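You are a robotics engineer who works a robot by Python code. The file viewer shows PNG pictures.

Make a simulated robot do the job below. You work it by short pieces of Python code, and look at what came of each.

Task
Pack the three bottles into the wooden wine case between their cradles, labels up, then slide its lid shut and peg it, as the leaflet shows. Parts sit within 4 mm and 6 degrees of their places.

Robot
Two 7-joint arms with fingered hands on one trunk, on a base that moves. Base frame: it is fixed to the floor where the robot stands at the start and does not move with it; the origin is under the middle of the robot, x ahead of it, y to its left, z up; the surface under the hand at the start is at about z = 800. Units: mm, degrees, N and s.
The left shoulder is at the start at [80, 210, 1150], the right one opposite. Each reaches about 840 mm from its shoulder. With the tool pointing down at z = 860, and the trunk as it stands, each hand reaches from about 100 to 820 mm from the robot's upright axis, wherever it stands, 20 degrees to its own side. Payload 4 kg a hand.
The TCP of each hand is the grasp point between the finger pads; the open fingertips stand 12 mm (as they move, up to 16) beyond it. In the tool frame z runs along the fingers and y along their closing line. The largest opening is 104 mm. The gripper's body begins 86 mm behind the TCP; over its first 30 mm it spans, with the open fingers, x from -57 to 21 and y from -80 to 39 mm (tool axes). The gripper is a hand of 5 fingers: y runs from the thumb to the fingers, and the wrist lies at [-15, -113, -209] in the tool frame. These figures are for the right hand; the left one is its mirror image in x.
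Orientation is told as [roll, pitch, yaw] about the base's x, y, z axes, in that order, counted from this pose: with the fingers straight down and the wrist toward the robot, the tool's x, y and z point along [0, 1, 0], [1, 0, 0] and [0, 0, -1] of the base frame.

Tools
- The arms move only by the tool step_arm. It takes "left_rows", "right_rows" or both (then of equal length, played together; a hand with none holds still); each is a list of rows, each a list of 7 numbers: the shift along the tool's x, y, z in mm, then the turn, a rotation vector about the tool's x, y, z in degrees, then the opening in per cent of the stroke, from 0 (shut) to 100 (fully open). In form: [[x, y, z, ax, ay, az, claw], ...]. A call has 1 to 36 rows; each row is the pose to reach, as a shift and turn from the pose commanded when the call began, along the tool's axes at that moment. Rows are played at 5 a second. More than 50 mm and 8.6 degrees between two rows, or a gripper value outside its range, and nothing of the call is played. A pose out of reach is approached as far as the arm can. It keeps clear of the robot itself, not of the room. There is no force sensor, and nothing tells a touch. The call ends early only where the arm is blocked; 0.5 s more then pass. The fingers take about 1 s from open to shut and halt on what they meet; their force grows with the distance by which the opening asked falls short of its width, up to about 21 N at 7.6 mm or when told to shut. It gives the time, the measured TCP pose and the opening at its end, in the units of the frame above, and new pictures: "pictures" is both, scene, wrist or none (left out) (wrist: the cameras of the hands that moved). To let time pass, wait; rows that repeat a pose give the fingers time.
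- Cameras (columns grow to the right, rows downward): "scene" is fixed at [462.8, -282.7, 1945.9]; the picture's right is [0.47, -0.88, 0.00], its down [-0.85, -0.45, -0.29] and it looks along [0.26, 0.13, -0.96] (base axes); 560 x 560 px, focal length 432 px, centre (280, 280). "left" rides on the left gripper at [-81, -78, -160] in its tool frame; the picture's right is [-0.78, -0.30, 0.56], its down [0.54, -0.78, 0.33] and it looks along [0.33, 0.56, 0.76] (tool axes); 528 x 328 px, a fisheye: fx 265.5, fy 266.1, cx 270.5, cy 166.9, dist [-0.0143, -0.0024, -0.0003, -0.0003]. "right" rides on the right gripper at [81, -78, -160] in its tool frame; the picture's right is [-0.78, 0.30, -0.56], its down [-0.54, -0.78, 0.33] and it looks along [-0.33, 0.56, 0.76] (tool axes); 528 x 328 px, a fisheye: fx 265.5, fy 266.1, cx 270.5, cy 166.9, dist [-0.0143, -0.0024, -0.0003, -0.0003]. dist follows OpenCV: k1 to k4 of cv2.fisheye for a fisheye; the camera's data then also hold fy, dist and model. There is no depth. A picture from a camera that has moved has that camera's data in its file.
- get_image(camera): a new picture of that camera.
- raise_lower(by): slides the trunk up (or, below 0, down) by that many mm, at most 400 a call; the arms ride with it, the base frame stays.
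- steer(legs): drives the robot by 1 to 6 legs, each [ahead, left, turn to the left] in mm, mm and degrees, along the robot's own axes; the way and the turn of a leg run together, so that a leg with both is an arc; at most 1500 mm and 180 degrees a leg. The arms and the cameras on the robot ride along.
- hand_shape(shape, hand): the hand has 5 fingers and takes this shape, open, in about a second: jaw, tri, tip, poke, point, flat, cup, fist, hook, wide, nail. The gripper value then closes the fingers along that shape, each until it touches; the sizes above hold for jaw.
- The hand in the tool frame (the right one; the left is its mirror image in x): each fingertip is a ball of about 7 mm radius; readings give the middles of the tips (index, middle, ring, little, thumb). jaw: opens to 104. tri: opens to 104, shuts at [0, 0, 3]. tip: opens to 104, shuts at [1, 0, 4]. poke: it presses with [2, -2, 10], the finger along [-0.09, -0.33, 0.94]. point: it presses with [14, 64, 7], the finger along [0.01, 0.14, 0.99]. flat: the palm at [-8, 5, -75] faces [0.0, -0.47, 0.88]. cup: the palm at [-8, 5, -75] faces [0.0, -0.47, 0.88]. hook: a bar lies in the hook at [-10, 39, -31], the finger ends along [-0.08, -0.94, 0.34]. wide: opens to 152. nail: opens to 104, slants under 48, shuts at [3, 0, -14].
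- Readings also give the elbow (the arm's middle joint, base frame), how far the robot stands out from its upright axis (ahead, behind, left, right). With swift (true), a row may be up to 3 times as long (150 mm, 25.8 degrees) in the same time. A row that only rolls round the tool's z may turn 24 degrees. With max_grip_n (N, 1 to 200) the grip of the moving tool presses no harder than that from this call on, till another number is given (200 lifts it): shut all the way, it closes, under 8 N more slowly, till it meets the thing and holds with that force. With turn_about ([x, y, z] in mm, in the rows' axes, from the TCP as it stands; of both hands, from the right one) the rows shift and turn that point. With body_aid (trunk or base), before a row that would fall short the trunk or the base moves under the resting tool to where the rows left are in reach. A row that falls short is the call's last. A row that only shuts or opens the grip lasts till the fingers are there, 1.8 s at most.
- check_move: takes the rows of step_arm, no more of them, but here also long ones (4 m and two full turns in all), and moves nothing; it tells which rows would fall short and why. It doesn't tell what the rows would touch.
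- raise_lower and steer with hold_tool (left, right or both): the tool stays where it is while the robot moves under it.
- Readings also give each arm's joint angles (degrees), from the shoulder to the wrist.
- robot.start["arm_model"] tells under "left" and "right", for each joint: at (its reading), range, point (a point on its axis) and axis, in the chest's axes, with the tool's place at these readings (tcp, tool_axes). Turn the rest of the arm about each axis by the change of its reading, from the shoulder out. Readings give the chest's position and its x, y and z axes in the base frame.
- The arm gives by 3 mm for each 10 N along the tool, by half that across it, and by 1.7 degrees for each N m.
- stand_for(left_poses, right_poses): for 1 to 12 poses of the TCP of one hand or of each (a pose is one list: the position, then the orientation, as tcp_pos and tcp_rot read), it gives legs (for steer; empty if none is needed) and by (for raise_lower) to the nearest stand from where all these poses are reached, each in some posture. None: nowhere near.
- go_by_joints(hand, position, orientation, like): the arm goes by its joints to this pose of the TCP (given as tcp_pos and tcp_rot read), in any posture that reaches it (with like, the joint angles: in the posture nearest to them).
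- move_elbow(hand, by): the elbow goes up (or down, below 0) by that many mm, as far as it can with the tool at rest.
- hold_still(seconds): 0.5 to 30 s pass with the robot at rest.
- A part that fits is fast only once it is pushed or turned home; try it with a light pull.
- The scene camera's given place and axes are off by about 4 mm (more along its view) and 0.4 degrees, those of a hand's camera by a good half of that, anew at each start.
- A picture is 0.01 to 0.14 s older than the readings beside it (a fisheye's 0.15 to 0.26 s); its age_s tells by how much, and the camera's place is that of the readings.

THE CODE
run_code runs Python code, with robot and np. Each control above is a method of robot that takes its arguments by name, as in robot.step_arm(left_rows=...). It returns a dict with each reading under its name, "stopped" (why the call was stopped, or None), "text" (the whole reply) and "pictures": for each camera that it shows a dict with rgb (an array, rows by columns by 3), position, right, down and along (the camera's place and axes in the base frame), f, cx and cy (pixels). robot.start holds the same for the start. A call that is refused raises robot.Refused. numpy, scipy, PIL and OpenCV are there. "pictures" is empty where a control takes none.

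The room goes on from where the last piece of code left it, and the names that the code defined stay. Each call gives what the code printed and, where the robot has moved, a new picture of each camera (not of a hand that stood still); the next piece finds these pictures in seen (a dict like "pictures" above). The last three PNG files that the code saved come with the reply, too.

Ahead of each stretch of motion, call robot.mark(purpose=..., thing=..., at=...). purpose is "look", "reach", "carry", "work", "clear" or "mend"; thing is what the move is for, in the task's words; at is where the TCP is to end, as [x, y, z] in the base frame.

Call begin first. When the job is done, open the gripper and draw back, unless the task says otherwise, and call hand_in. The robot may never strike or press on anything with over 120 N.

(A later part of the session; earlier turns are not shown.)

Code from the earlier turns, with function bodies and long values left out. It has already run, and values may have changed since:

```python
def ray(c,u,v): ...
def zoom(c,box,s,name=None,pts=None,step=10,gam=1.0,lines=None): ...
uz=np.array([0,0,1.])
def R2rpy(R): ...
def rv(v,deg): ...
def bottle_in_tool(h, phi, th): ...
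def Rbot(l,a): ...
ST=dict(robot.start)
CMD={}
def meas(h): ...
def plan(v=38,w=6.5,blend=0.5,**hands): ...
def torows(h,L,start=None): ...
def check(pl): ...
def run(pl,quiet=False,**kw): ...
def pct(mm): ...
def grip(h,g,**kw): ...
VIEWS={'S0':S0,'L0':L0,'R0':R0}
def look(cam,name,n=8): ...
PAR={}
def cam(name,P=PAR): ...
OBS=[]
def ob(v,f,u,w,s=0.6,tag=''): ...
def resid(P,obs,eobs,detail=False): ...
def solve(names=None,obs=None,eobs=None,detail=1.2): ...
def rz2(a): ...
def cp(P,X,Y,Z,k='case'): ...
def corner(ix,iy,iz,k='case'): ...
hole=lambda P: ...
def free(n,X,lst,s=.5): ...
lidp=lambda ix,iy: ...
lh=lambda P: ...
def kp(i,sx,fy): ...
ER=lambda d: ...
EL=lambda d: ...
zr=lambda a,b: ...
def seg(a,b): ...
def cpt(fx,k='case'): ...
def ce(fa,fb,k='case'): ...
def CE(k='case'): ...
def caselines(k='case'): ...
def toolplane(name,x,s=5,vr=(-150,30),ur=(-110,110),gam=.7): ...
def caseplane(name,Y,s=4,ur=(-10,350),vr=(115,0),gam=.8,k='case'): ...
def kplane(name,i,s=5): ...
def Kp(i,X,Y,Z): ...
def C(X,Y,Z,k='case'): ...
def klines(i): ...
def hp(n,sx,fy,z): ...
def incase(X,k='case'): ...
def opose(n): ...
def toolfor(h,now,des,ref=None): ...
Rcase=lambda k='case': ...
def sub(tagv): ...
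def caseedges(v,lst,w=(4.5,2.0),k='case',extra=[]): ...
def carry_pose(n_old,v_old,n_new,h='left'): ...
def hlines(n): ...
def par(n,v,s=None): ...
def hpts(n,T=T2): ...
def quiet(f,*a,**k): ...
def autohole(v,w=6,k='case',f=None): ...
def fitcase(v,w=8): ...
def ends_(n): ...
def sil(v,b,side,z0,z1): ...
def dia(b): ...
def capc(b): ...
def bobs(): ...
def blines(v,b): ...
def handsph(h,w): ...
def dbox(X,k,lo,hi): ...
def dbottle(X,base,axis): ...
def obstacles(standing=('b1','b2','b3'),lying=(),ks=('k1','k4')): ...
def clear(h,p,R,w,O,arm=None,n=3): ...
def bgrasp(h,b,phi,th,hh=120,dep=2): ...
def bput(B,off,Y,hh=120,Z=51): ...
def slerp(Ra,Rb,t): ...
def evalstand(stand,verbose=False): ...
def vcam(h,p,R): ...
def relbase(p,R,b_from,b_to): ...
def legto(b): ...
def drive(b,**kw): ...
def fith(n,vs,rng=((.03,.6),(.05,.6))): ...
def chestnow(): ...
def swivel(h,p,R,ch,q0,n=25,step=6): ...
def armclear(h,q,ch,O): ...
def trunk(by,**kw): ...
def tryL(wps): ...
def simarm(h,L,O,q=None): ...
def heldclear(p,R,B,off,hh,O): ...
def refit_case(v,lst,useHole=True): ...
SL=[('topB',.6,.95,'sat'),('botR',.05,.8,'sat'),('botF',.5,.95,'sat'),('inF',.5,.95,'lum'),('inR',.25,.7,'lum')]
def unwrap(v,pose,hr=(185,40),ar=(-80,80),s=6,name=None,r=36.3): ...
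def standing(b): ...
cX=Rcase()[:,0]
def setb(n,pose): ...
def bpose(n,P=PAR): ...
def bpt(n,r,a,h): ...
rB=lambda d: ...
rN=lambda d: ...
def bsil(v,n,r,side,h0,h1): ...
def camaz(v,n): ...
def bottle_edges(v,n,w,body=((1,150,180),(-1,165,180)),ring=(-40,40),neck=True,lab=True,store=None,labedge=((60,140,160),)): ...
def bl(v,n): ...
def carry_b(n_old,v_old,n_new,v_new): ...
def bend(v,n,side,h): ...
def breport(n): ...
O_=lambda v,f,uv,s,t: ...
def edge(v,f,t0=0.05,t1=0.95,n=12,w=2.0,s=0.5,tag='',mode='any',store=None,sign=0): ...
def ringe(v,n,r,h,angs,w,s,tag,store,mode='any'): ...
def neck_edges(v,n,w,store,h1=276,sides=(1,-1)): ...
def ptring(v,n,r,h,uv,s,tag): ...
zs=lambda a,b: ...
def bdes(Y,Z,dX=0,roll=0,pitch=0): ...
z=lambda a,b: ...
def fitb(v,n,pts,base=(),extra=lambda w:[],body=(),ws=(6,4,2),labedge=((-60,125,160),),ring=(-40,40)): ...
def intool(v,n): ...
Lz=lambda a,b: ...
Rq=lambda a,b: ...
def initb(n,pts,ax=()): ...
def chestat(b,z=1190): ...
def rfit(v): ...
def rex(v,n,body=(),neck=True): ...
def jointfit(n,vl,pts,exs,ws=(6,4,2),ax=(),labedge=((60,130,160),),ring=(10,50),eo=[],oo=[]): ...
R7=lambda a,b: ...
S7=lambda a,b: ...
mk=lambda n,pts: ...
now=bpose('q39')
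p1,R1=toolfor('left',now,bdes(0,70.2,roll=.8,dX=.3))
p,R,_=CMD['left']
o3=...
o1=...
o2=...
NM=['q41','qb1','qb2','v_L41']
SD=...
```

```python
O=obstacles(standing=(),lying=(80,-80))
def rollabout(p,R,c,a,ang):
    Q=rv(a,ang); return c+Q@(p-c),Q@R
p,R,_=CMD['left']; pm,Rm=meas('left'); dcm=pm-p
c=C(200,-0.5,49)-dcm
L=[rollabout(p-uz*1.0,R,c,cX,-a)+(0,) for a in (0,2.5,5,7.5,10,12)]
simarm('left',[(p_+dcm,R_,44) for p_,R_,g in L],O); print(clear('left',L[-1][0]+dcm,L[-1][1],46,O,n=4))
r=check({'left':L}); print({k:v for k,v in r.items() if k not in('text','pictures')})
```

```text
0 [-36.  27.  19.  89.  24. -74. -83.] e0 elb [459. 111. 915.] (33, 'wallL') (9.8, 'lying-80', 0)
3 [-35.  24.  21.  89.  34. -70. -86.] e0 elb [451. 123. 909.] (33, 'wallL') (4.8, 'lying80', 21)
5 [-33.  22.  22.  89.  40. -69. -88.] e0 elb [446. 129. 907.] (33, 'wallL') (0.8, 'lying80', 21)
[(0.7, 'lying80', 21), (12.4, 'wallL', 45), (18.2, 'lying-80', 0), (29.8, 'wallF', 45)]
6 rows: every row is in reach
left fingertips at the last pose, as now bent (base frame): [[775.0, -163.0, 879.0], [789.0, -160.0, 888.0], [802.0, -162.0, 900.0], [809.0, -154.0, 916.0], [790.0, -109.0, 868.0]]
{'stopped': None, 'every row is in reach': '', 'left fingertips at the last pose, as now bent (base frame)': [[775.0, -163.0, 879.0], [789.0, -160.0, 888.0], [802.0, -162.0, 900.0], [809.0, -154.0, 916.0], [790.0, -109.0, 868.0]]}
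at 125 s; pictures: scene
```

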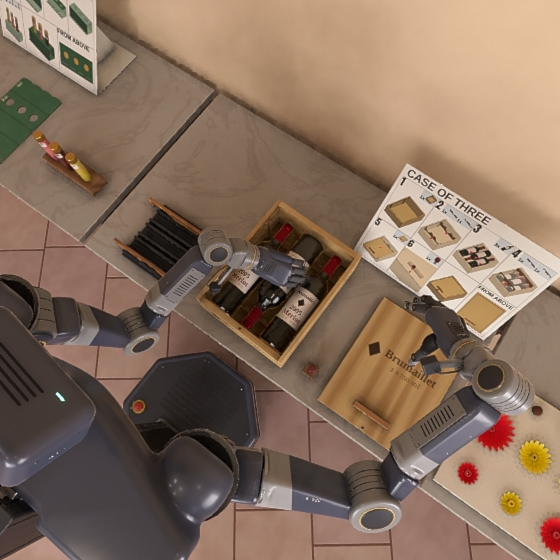

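```python
tipm=np.array([-2,0,2.5])
def rollrow(a,k=.78,press=1.0):
    t=p+R@tipm-uz*press; t2=c+rv(cX,-a)@(t-c); R2=rv(cX,-a*k)@R
    return (t2-R2@tipm,R2,0)
L=[rollrow(a) for a in (0,2.5,5.5,8.5,11,12)]
robot.mark(purpose='mend',thing='third bottle',at=[float(x) for x in L[-1][0]])
run({'left':L},max_grip_n=7); print(ST['left_fingertips'])
look('left','L42'); look('right','R42'); look('scene','S42'); par('v_L42',PAR['v_L41'].copy(),[1.5,1.5,1.5,.25,.25,.25]); rfit('R42')
setb('q42',bdes(-.5,49,dX=.9))
zoom(cam('L42'),(100,0,528,328),3.5,'a.png',lines=bl('L42','q42')+bl('L42','qb1')+bl('L42','qb2'),gam=.8)
zoom(cam('R42'),(20,40,250,200),7,'b.png',lines=bl('R42','q42'),gam=.8)
```

```text
t 126.7 stopped None base [272.7, 7.0, -8.7] chest [273.1, 1.4, 1191.4]
left [ 782.7 -133.6  885.1] [33.0, -14.5, -99.7] w 38.2 | meas-cmd [0.26 0.02 8.66] [-0.   -0.31 -0.07] 
   q [-34.7, 22.9, 22.3, 90.3, 36.1, -70.5, -87.2] elbow [448.6, 124.7, 907.8]
[[-5.8, 28.3, 4.1], [10.1, 24.8, 2.9], [28.0, 26.0, 0.1], [41.6, 24.0, -12.0], [3.6, -24.9, 1.6]]
R42 [ 0.25  1.55 -0.13  0.12 -0.01  0.09]
at 127 s; pictures: scene, left, a.png, b.png
```

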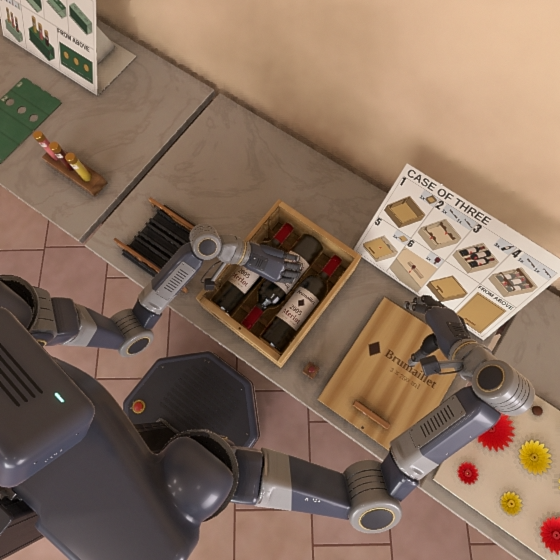

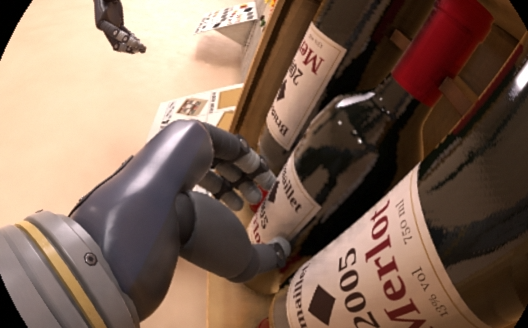

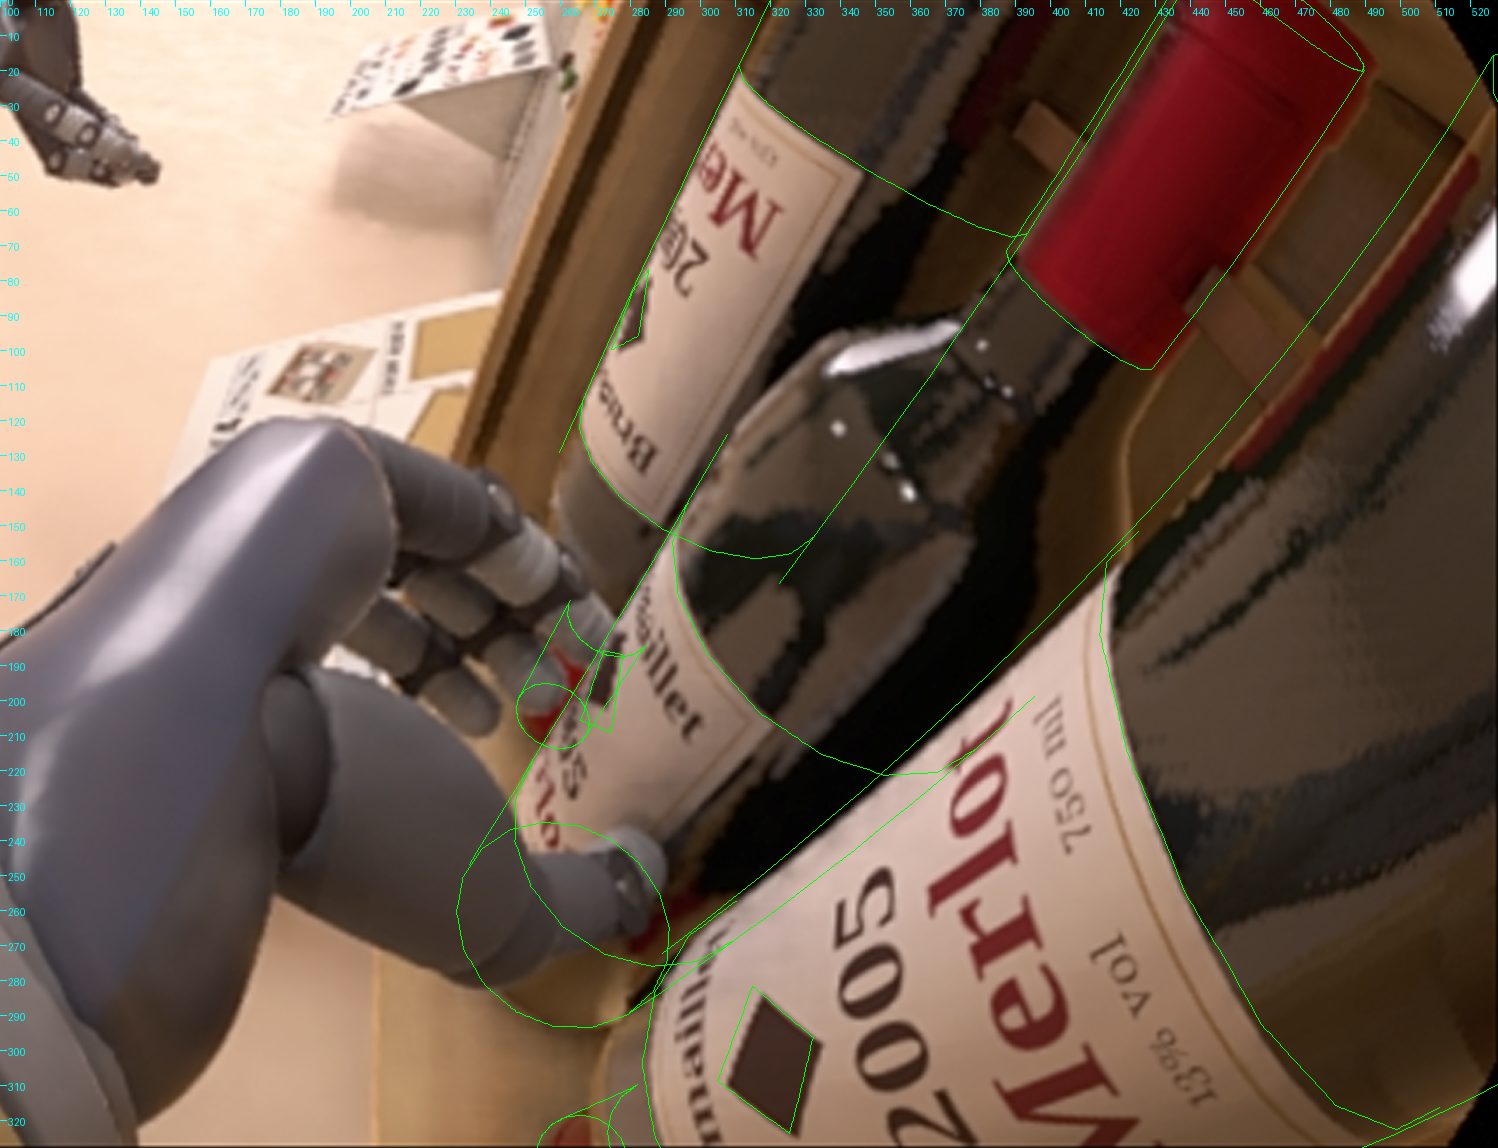

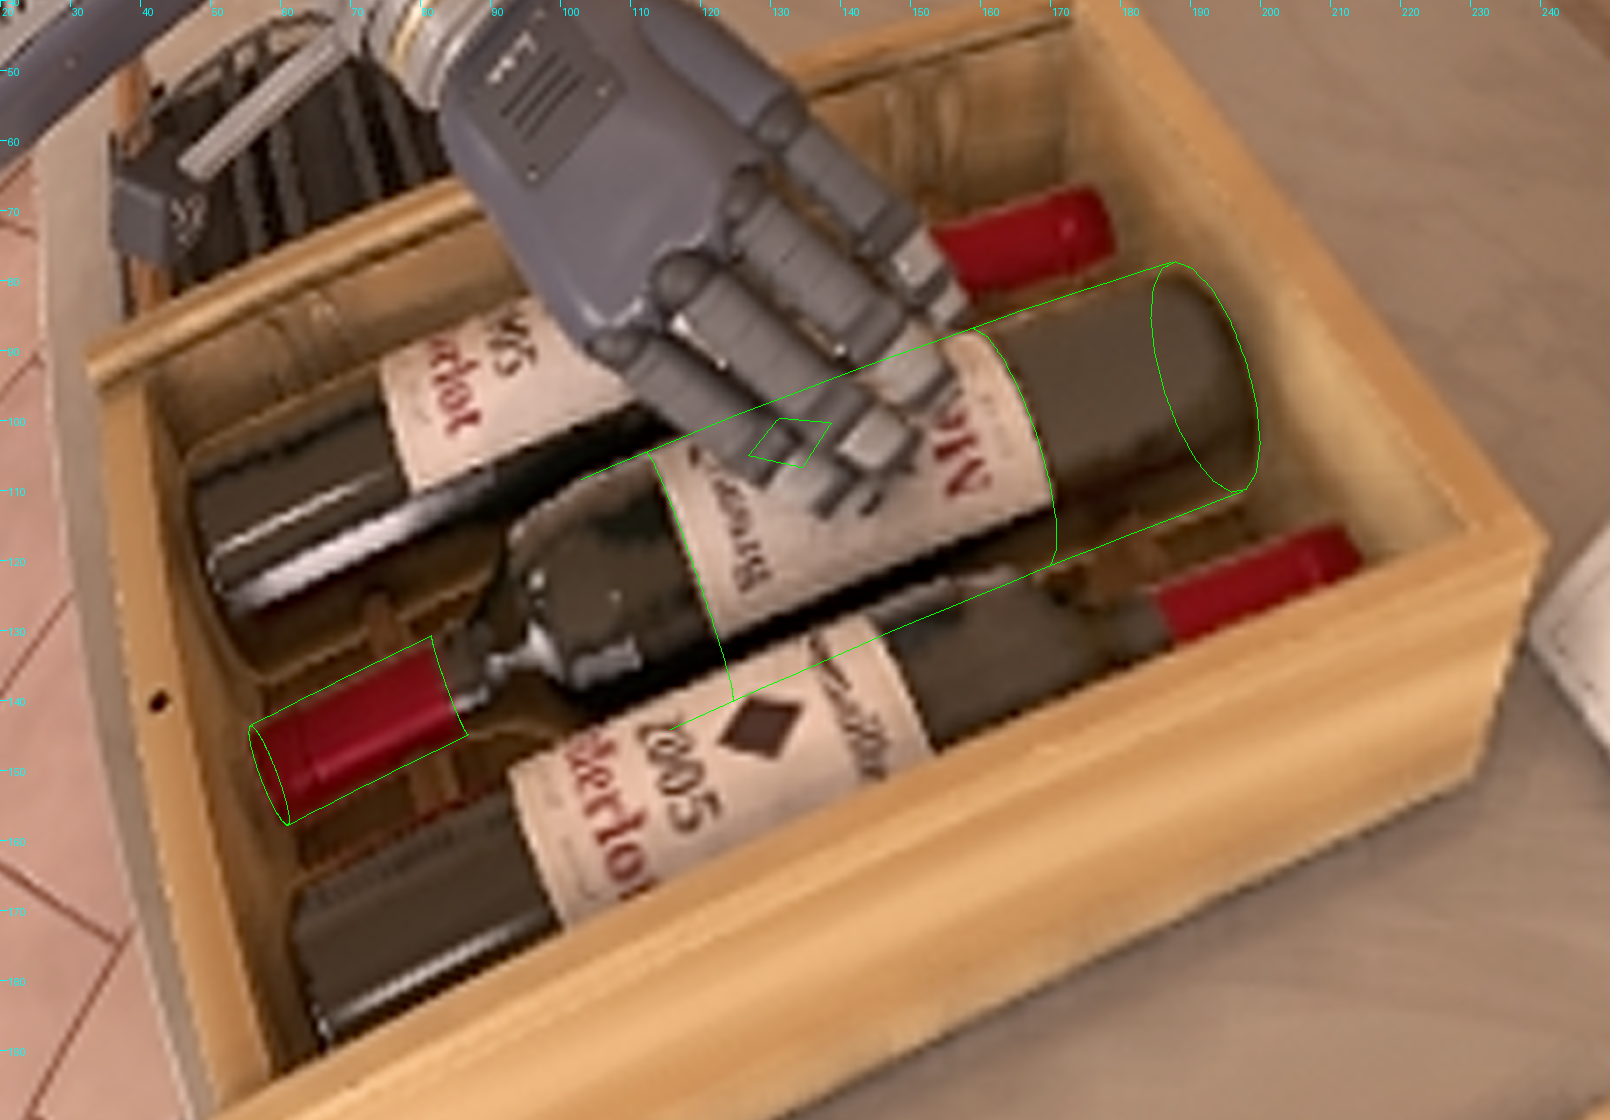

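```python
c=cam('L35'); pb,Rb=bpose('q35'); hs=np.arange(170,240,2.); env=np.full(len(hs),99.)
for uv in [(752,590),(775,562),(800,535),(825,510),(850,495),(900,490),(940,488),(960,477),(975,460),(975,800),(1020,760),(1050,710),(1056,680),(1056,650),(1056,600),(1066,578)]:
    d=ray(c,*Lz(*uv)); d=d[1] if isinstance(d,tuple) else d
    o=np.array(c['position'])
    for i,h in enumerate(hs):
        t=(pb[2]+h-o[2])/d[2]; env[i]=min(env[i],np.linalg.norm((o+t*d-pb)[:2]))
print(dict(zip(hs,env.round(1))))
```

```text
{np.float64(170.0): np.float64(36.3), np.float64(172.0): np.float64(35.8), np.float64(174.0): np.float64(35.5), np.float64(176.0): np.float64(35.3), np.float64(178.0): np.float64(35.3), np.float64(180.0): np.float64(35.5), np.float64(182.0): np.float64(35.5), np.float64(184.0): np.float64(35.1), np.float64(186.0): np.float64(34.9), np.float64(188.0): np.float64(34.9), np.float64(190.0): np.float64(35.0), np.float64(192.0): np.float64(34.6), np.float64(194.0): np.float64(34.2), np.float64(196.0): np.float64(33.9), np.float64(198.0): np.float64(34.0), np.float64(200.0): np.float64(33.9), np.float64(202.0): np.float64(32.9), np.float64(204.0): np.float64(32.0), np.float64(206.0): np.float64(30.5), np.float64(208.0): np.float64(29.1), np.float64(210.0): np.float64(27.0), np.float64(212.0): np.float64(25.2), np.float64(214.0): np.float64(23.9), np.float64(216.0): np.float64(23.0), np.float64(218.0): np.float64(21.0), np.float64(220.0): np.float64(18.5), np.float64(222.0): np.float64(16.7), np.float64(224.0): np.float64(15.7), np.float64(226.0): np.float64(15.6), np.float64(228.0): np.float64(14.5), np.float64(230.0): np.float64(13.9), np.float64(232.0): np.float64(14.5), np.float64(234.0): np.float64(15.0), np.float64(236.0): np.float64(15.0), np.float64(238.0): np.float64(16.3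)}
at 127 s; pictures: none, as the robot has not moved
```

```python
O=obstacles(standing=(),lying=(),ks=())
O['b1']=lambda X:dbottle(X,C(24,80,49.7),cX); O['b2']=lambda X:dbottle(X,C(26,-80,49.7),cX)
O['crB']=lambda X:dbox(X,'case',(270.5,-123,0),(279,123,52))
def midgrip(X,th,roll,dep):
    B=bottle_in_tool('left',0,th); Rr_=rv(cX,-roll)@Rbot(uz,-cX)@B.T
    off=np.array([0,0,3.3])-dep*np.array([-np.sin(np.radians(th)),0,np.cos(np.radians(th))])
    return C(X,-.3,49.3)-Rr_@off,Rr_
for th in (15,20,25,30):
  for dep in (-2,-5):
    for X in (236,240,244,248):
        res=[clear('left',*midgrip(X,th,r,dep),w,O,n=1)[0] for r,w in((-5,79),(1,71),(7,79))]
        print(th,dep,X,res)
```

```text
15 -2 236 [(-14.0, 'b2', 1), (-7.4, 'b2', 1), (-11.7, 'b1', 21)]
15 -2 240 [(-12.3, 'b2', 1), (-6.5, 'b2', 1), (-9.6, 'b1', 21)]
15 -2 244 [(-10.3, 'b2', 1), (-4.4, 'b2', 1), (-7.6, 'b1', 21)]
15 -2 248 [(-8.2, 'b2', 1), (-2.4, 'b2', 1), (-4.9, 'b1', 21)]
15 -5 236 [(-13.1, 'b2', 1), (-6.0, 'b2', 1), (-10.8, 'b1', 21)]
15 -5 240 [(-11.4, 'b2', 1), (-5.2, 'b2', 1), (-8.8, 'b1', 21)]
15 -5 244 [(-9.4, 'b2', 1), (-3.2, 'b2', 1), (-6.8, 'b1', 21)]
15 -5 248 [(-7.4, 'b2', 1), (-1.2, 'b2', 1), (-4.2, 'b1', 21)]
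20 -2 236 [(-14.5, 'b2', 1), (-8.0, 'b2', 1), (-12.4, 'b1', 21)]
20 -2 240 [(-13.0, 'b2', 1), (-7.3, 'b2', 1), (-10.4, 'b1', 21)]
20 -2 244 [(-11.0, 'b2', 1), (-5.3, 'b2', 1), (-8.4, 'b1', 21)]
20 -2 248 [(-9.0, 'b2', 1), (-3.3, 'b2', 1), (-5.9, 'b1', 21)]
20 -5 236 [(-13.6, 'b2', 1), (-6.6, 'b2', 1), (-11.6, 'b1', 21)]
20 -5 240 [(-12.3, 'b2', 1), (-5.9, 'b2', 1), (-9.6, 'b1', 21)]
20 -5 244 [(-10.3, 'b2', 1), (-4.1, 'b2', 1), (-7.6, 'b1', 21)]
20 -5 248 [(-8.2, 'b2', 1), (-2.1, 'b2', 1), (-5.3, 'b1', 21)]
25 -2 236 [(-14.9, 'b2', 1), (-8.6, 'b2', 1), (-13.2, 'b1', 21)]
25 -2 240 [(-13.8, 'b2', 1), (-7.9, 'b2', 1), (-11.2, 'b1', 21)]
25 -2 244 [(-11.7, 'b2', 1), (-6.2, 'b2', 1), (-9.2, 'b1', 21)]
25 -2 248 [(-9.7, 'b2', 1), (-4.2, 'b2', 1), (-6.9, 'b1', 21)]
25 -5 236 [(-14.1, 'b2', 1), (-7.3, 'b2', 1), (-12.5, 'b1', 21)]
25 -5 240 [(-13.1, 'b2', 1), (-6.5, 'b2', 1), (-10.5, 'b1', 21)]
25 -5 244 [(-11.1, 'b2', 1), (-5.1, 'b2', 1), (-8.4, 'b1', 21)]
25 -5 248 [(-9.0, 'b2', 1), (-3.1, 'b2', 1), (-6.3, 'b1', 21)]
30 -2 236 [(-15.3, 'b2', 1), (-9.2, 'b2', 1), (-14.0, 'b1', 21)]
30 -2 240 [(-14.4, 'b2', 1), (-8.5, 'b2', 1), (-12.0, 'b1', 21)]
30 -2 244 [(-12.4, 'b2', 1), (-7.1, 'b2', 1), (-9.9, 'b1', 21)]
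30 -2 248 [(-10.4, 'b2', 1), (-5.1, 'b2', 1), (-7.9, 'b1', 21)]
30 -5 236 [(-14.6, 'b2', 1), (-8.0, 'b2', 1), (-13.3, 'b1', 21)]
30 -5 240 [(-13.8, 'b2', 1), (-7.2, 'b2', 1), (-11.3, 'b1', 21)]
30 -5 244 [(-11.8, 'b2', 1), (-6.0, 'b2', 1), (-9.3, 'b1', 21)]
30 -5 248 [(-9.8, 'b2', 1), (-4.0, 'b2', 1), (-7.2, 'b1', 21)]
at 127 s; pictures: none, as the robot has not moved
```

```python
O['crB']=lambda X:np.minimum(dbox(X,'case',(270.7,37,0),(279,66,52)),dbox(X,'case',(270.7,-66,0),(279,-37,52)))
out=[]
for th in (20,25,30,35):
  for dep in (-2,-5,-8,-11,-14):
    for X in range(252,300,4):
        res=[clear('left',*midgrip(X,th,r,dep),w,O,n=1)[0] for r,w in((-2,79),(4,71),(10,79))]
        out.append((min(r[0] for r in res),th,dep,X,res))
for dep in (-2,-5,-8,-11,-14):
    for o in sorted([o for o in out if o[2]==dep],reverse=True)[:3]: print(o)
```

```text
(-2.3, 35, -2, 296, [(-2.3, 'wallB', 15), (-2.3, 'wallB', 15), (-2.3, 'wallB', 15)])
(-2.7, 30, -2, 292, [(-1.6, 'wallB', 15), (-1.6, 'wallB', 15), (-2.7, 'crB', 21)])
(-3.3, 20, -2, 256, [(-3.3, 'b2', 1), (-0.2, 'crB', 5), (-2.2, 'b1', 22)])
(-1.4, 30, -5, 264, [(-1.4, 'crB', 5), (-0.1, 'crB', 20), (-0.1, 'b1', 22)])
(-1.6, 30, -5, 292, [(-1.6, 'wallB', 15), (-1.6, 'wallB', 15), (-1.6, 'wallB', 15)])
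(-1.8, 35, -5, 292, [(1.1, 'crB', 1), (1.6, 'crB', 0), (-1.8, 'crB', 21)])
(0.9, 35, -8, 292, [(1.5, 'crB', 0), (1.7, 'wallB', 15), (0.9, 'crB', 21)])
(0.3, 25, -8, 260, [(0.3, 'b2', 1), (4.1, 'crB', 20), (1.0, 'b1', 22)])
(-0.1, 30, -8, 264, [(1.6, 'crB', 5), (0.3, 'crB', 20), (-0.1, 'crB', 20)])
(2.6, 20, -11, 260, [(2.6, 'b2', 1), (5.2, 'crB', 20), (2.9, 'b1', 21)])
(1.7, 35, -11, 292, [(1.7, 'wallB', 15), (1.7, 'wallB', 15), (1.7, 'wallB', 15)])
(1.4, 25, -11, 260, [(1.4, 'b2', 1), (5.2, 'crB', 20), (1.8, 'b1', 21)])
(3.9, 20, -14, 260, [(3.9, 'b2', 1), (6.8, 'crB', 20), (3.9, 'b1', 21)])
(2.8, 25, -14, 260, [(2.8, 'b2', 1), (6.8, 'crB', 20), (2.8, 'b1', 21)])
(1.7, 35, -14, 292, [(1.7, 'wallB', 15), (1.7, 'wallB', 15), (1.8, 'wallB', 15)])
at 127 s; pictures: none, as the robot has not moved
```

```python
dm=np.array([-2.2,1.4,2.0])   # true pose minus commanded, unloaded (reading offset + view offset)
print(meas('left')[0]-CMD['left'][0]+PAR['v_L41'][:3])
dm=np.array([-2.0,1.2,2.5])
pA,RA=midgrip(260,21,-2,-10.5); pA=pA-dm
p,R,_=CMD['left']
W=[(p+uz*16,slerp(R,RA,.2),pct(62),12),(pA+uz*30-cX*8,RA,pct(78),22),(pA+uz*14,RA,pct(78),12),(pA,RA,pct(78),7)]
pl=plan(left=W,w=5,blend=.4); check(pl)
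O['b3']=lambda X:dbottle(X,C(319.4,-.4,49.1),-cX)
for p_,R_,g in pl['left']: print(incase(p_+dm).round(),round(g),clear('left',p_+dm,R_,max(g*1.04,40),O,n=3))
```

```text
[-2.58  1.26  8.12]
11 rows: every row is in reach
left fingertips at the last pose, as now bent (base frame): [[827.0, -175.0, 856.0], [843.0, -175.0, 863.0], [857.0, -178.0, 872.0], [866.0, -179.0, 888.0], [843.0, -126.0, 863.0]]
[204.   5.  78.] 3 [(-6.9, 'b3', 20), (3.7, 'b1', 21), (17.8, 'wallL', 45)]
[204.   5.  84.] 27 [(-3.0, 'b3', 20), (8.0, 'b1', 21), (22.8, 'b2', 0)]
[205.   5.  90.] 52 [(5.9, 'b3', 20), (8.8, 'b1', 21), (21.3, 'b2', 0)]
[214.   4.  93.] 63 [(7.6, 'b1', 20), (11.9, 'b3', 20), (17.2, 'b2', 0)]
[228.   2.  93.] 68 [(11.1, 'b1', 20), (13.8, 'b3', 0), (14.0, 'b2', 0)]
[242.   0.  93.] 72 [(12.9, 'b2', 0), (14.6, 'b3', 0), (17.7, 'b1', 20)]
[253.  -1.  88.] 75 [(12.5, 'b3', 0), (13.0, 'b2', 0), (21.0, 'b1', 20)]
[258.  -1.  78.] 75 [(7.5, 'b3', 0), (10.7, 'b2', 0), (17.9, 'crB', 5)]
[259.  -1.  71.] 75 [(4.7, 'b3', 0), (6.3, 'b2', 1), (10.1, 'crB', 5)]
[259.  -1.  65.] 75 [(3.2, 'b2', 1), (3.3, 'b3', 0), (4.2, 'crB', 5)]
[259.  -1.  63.] 75 [(2.4, 'b2', 1), (2.5, 'crB', 5), (3.1, 'b3', 0)]
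at 127 s; pictures: scene
```

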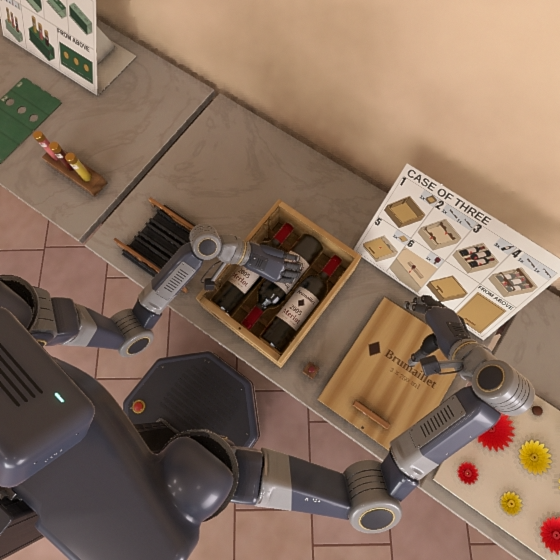

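```python
CMD['left']=(p,R,pct(46))
pl=plan(left=W,w=5,blend=.4)
robot.mark(purpose='mend',thing='third bottle',at=[float(x) for x in pA])
run(pl,max_grip_n=15); print(ST['left_fingertips'])
look('left','L43'); look('right','R43'); look('scene','S43'); par('v_L43',PAR['v_L41'].copy(),[1.5,1.5,1.5,.25,.25,.25]); rfit('R43')
setb('q43',bpose('q41'))
zoom(cam('L43'),(100,0,528,328),3.5,'a.png',lines=bl('L43','q43')+bl('L43','qb1')+bl('L43','qb2'),gam=.8)
zoom(cam('R43'),(20,40,250,200),7,'b.png',gam=.7)
zoom(cam('S43'),(190,190,380,380),7,'c.png',gam=.8)
```

```text
t 129.2 stopped None base [272.7, 7.0, -8.7] chest [273.8, 0.8, 1188.8]
left [ 834.8 -148.8  862.5] [21.0, 2.2, -99.6] w 78.8 | meas-cmd [-0.85 -0.9  -0.11] [ 0.2  -0.03 -0.33] 
   q [-30.5, 44.2, 17.4, 65.1, 17.4, -80.7, -82.3] elbow [529.8, 71.0, 961.9]
[[-6.3, 45.7, 4.2], [11.2, 46.0, 4.4], [28.6, 46.4, 1.1], [42.9, 47.1, -13.2], [-0.5, -47.0, 3.3]]
R43 [ 0.17  1.45 -0.01  0.12 -0.01  0.08]
at 129 s; pictures: scene, left, a.png, b.png, c.png
```

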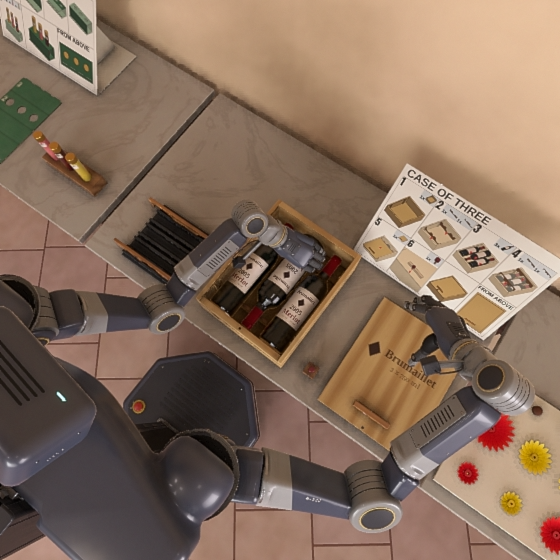

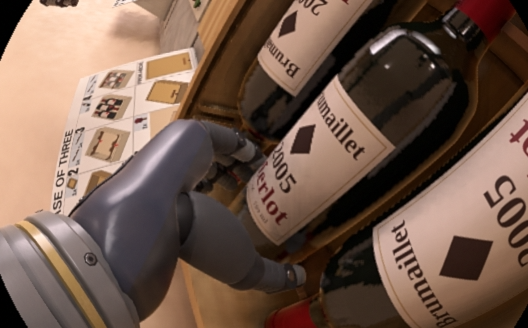

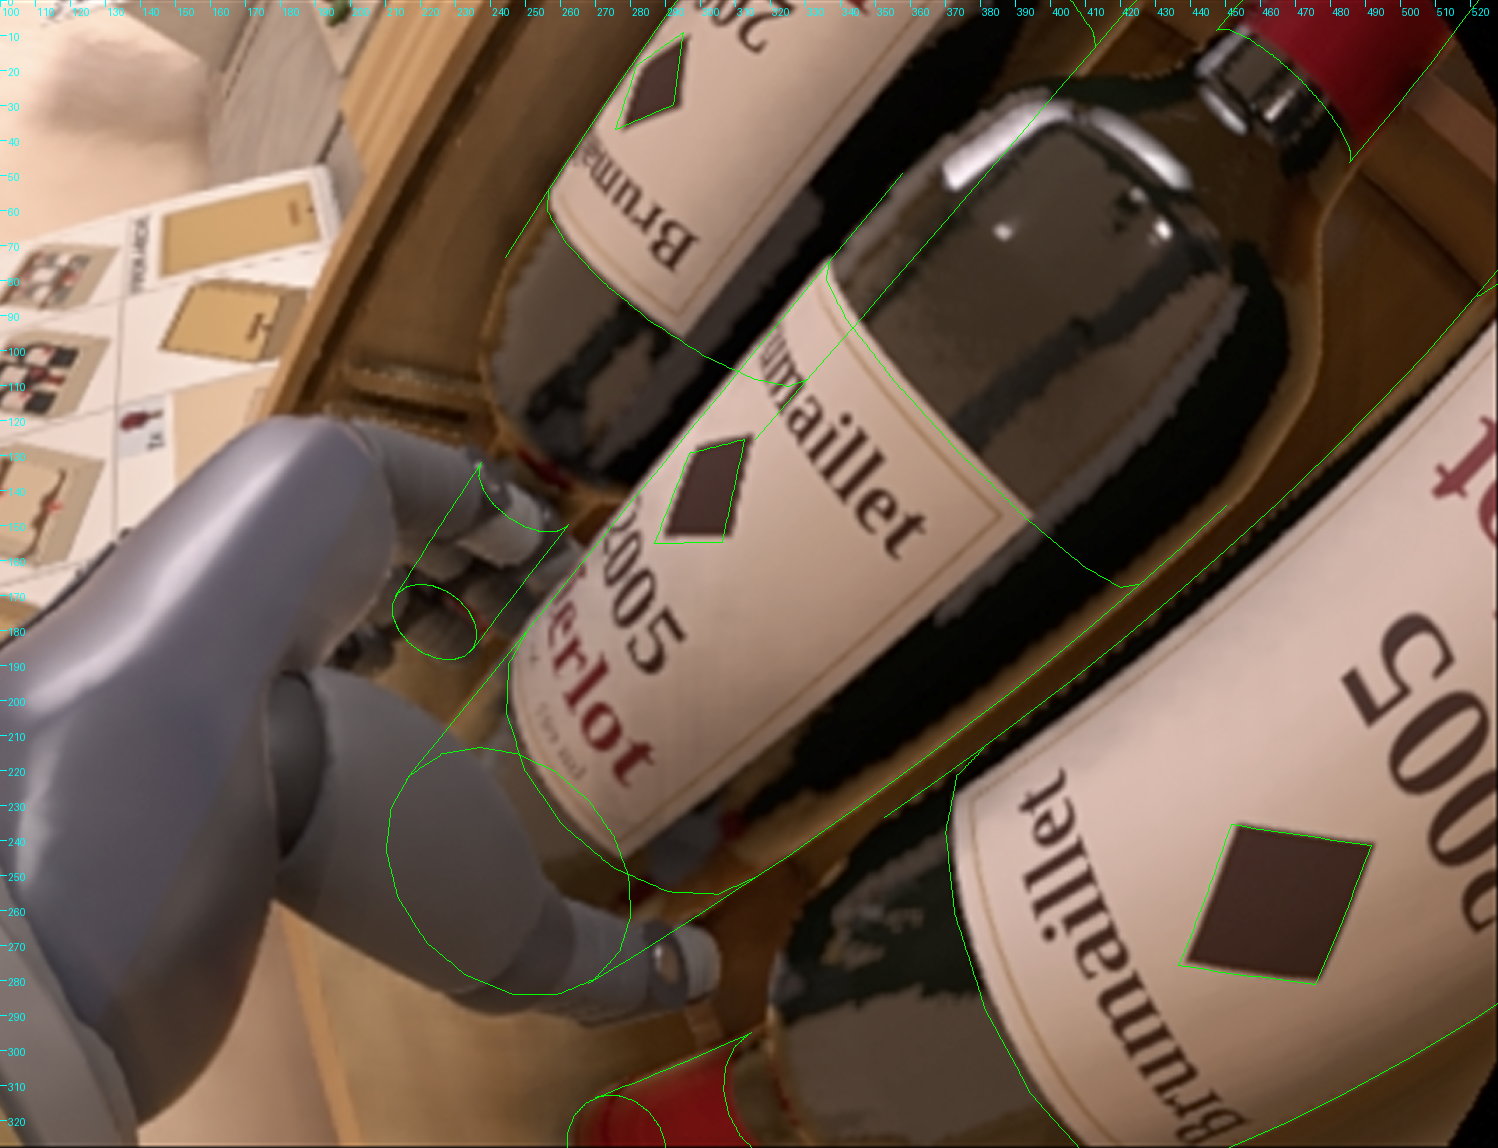

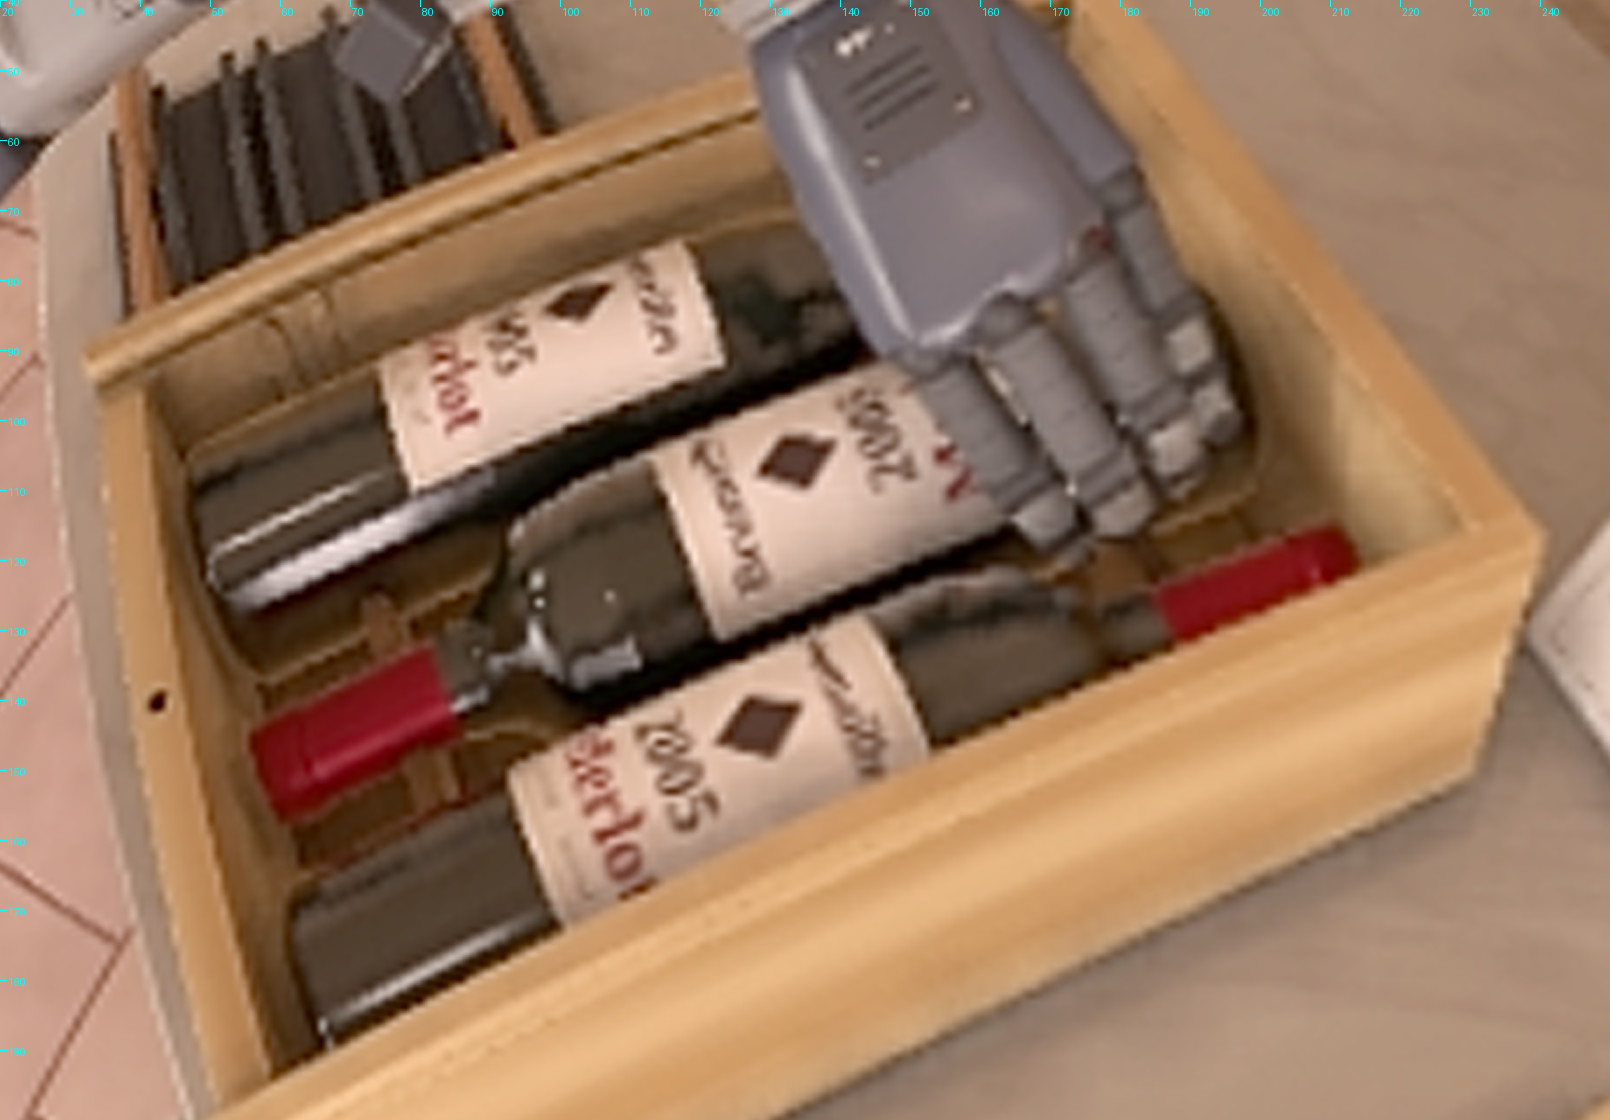

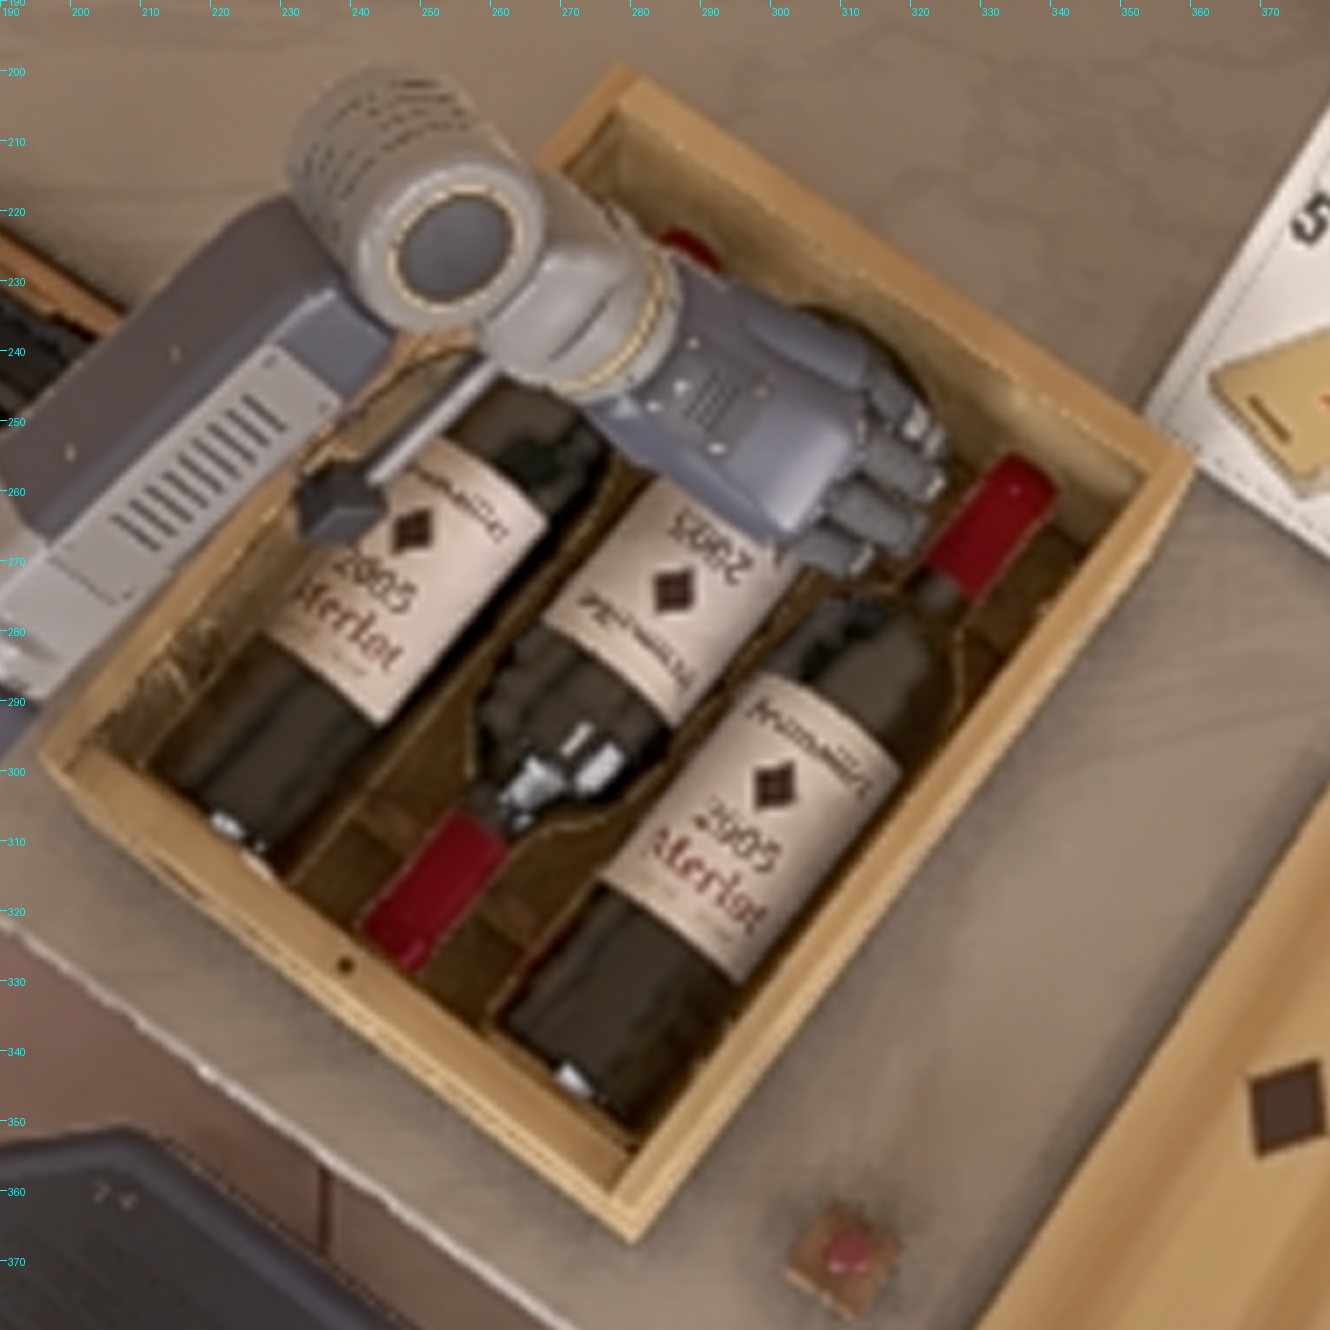

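```python
print(SL if 'SL' in globals() else None)
def blob(v,uv,rad):
    x=VIEWS[v]['rgb'].astype(float).mean(2); yy,xx=np.mgrid[:x.shape[0],:x.shape[1]]
    for k in range(3):
        m=np.hypot(xx-uv[0],yy-uv[1])<rad; hi=np.percentile(x[m],85); lo=x[m].min(); w=np.clip((hi-x)/(hi-lo)-.25,0,.5)*m
        uv=((w*xx).sum()/w.sum(),(w*yy).sum()/w.sum())
    return uv
D43={n:[('S43','d',blob('S43',S7(*s),4.3)),('R43','d',blob('R43',R7(*r),6.5))] for n,s,r in(('qb1',(412,531),(578,300)),('q43',(673,591),(798,462)),('qb2',(774,786),(759,726)))}
print(D43)
```

```text
[('topB', 0.6, 0.95, 'sat'), ('botR', 0.05, 0.8, 'sat'), ('botF', 0.5, 0.95, 'sat'), ('inF', 0.5, 0.95, 'lum'), ('inR', 0.25, 0.7, 'lum')]
{'qb1': [('S43', 'd', (np.float64(248.79112235686037), np.float64(265.70977659669154))), ('R43', 'd', (np.float64(101.36019295835176), np.float64(79.28943349251792)))], 'q43': [('S43', 'd', (np.float64(286.1950578170762), np.float64(274.35536354132586))), ('R43', 'd', (np.float64(133.75538704624958), np.float64(105.6189290075967)))], 'qb2': [('S43', 'd', (np.float64(300.61326614525916), np.float64(302.3398246811191))), ('R43', 'd', (np.float64(128.47934455396788), np.float64(143.71870308739543)))]}
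at 129 s; pictures: none, as the robot has not moved
```

```python
SL2=[('topB',.05,.3,'sat'),('topB',.7,.95,'sat'),('botR',.05,.8,'sat'),('botF',.1,.95,'sat'),('inF',.1,.95,'lum'),('inR',.25,.7,'lum')]
a=refit_case('S39',SL2); b=refit_case('S43',SL2); print(b-a)
PAR['case'][:]=PAR['case']+(b-a); print(PAR['case'])
cX=Rcase()[:,0]; cY=Rcase()[:,1]
def rfit(v,d=(0,0)):
    OBS[:]=[o for o in OBS if o[0]!=v]; par('v_'+v,np.zeros(6),[1,1,1,.15,.15,.15])
    autohole(v,4); quiet(caseedges,v,[('topB',.1,.3,'sat'),('botR',.05,.95,'sat'),('inR',.45,.7,'lum'),('topL',.6,.95,'sat')],w=(3,2)); print(v,PAR['v_'+v])
rfit('R43')
def threefit(vl,vr,vs,ns,pts,extra=lambda w:[]):
    for n,Y in zip(ns,(80,0,-80)): setb(n,bdes(Y,49.7)); par(n,np.zeros(6),[.7,.4,4,.15,.15,20])
    o=sum([mk(n,pts[n]) for n in ns],[]); NM=list(ns)+(['v_'+vl] if vl else [])
    for w in (3,2):
        e=extra(w)
        SD=quiet(solve,NM,o,e,detail=False)
    r=resid(PAR,o,[],1.0); print(PAR['v_'+vl] if vl else '',[SD[n][5].round(1) for n in ns])
    for n in ns: breport(n)
P43={'qb1':D43['qb1']+[('L43','dr',Lz(1236,824)),('L43','db',Lz(1375,843)),('L43','dl',Lz(1316,984)),('L43','dt',Lz(1183,962)),('L43','lc+',Lz(958,789)),('S43','lb+',S7(381,724)),('S43','lc+',S7(548,521)),('R43','lb+',R7(415,497)),('R43','lc+',R7(725,364))],
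 'q43':D43['q43']+[('L43','dt',Lz(754,435)),('L43','dr',Lz(731,538)),('L43','db',Lz(661,537)),('L43','dl',Lz(695,447)),('L43','lc+',Lz(1034,519)),('L43','lb+',Lz(613,857)),('R43','lc-',R7(718,643)),('S43','lc-',S7(676,729)),('S43','lc+',S7(543,617))],
 'qb2':D43['qb2']+[('L43','db',Lz(690,34)),('L43','dl',Lz(681,105)),('L43','dt',Lz(622,131)),('L43','lc-',Lz(685,335)),('S43','lb+',S7(741,983)),('S43','lc+',S7(903,773)),('S43','lb-',S7(603,881))]}
def ex43(w):
    e=[]
    for n in('q43','qb2'): neck_edges('S43',n,w,e); neck_edges('R43',n,w,e,sides=(1,-1) if n=='q43' else (-1,))
    for s in(1,-1): edge('L43',bsil('L43','q43',rB,s,150,180),0,1,n=5,w=w,tag='body',s=.8,store=e,mode='any')
    return e
par('v_L43',PAR['v_L41'].copy(),[2,2,2,.25,.25,.25])
threefit('L43','R43','S43',('qb1','q43','qb2'),P43,ex43); intool('L43','q43')
zoom(cam('L43'),(100,0,528,328),3.5,'a.png',lines=bl('L43','q43')+bl('L43','qb1')+bl('L43','qb2'),gam=.8)
zoom(cam('S43'),(190,190,380,380),7,'c.png',lines=bl('S43','q43')+bl('S43','qb1')+bl('S43','qb2'),gam=.8)
```

```text
S39 [ 0.28  0.18 -0.09] 0.32122207202420183
S43 [ 0.25  0.06 -0.18] 0.2650049956027886
[-0.03 -0.12 -0.08]
[ 578.32 -104.34   -9.36]
R43 [-0.64  1.06  0.59  0.13  0.1   0.07]
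R43 qb1d [0.89 3.37]
L43 qb1lc+ [-0.87  2.91]
L43 q43dr [-1.04  0.08]
L43 q43lc+ [-0.24 -1.18]
L43 q43lb+ [0.89 1.9 ]
[-2.39  1.17 -0.44  0.12 -0.04  0.23] [np.float64(0.7), np.float64(0.5), np.float64(0.9)]
qb1 base [22.89 80.53 49.62] h120 [142.89  80.24  49.51] top [317.89  79.82  49.34] label roll 5.8
q43 base [318.78  -0.63  48.99] h120 [198.78  -0.34  48.65] top [23.79  0.07 48.15] label roll -11.0
qb2 base [ 25.58 -80.22  49.24] h120 [145.57 -80.63  48.47] top [320.57 -81.22  47.35] label roll -1.3
axis in tool [-0.93 -0.   -0.36] pitch 20.9 label [ 0.35  0.15 -0.92]
   tip h 65.3  r 46.4 depth -4.9
   tip h 48.9  r 47.7 depth -10.9
   tip h 33.8  r 51.0 depth -20.2
   tip h 25.5  r 61.2 depth -38.6
   tip h 60.4  r 47.2 depth -7.8
at 129 s; pictures: a.png, c.png
```

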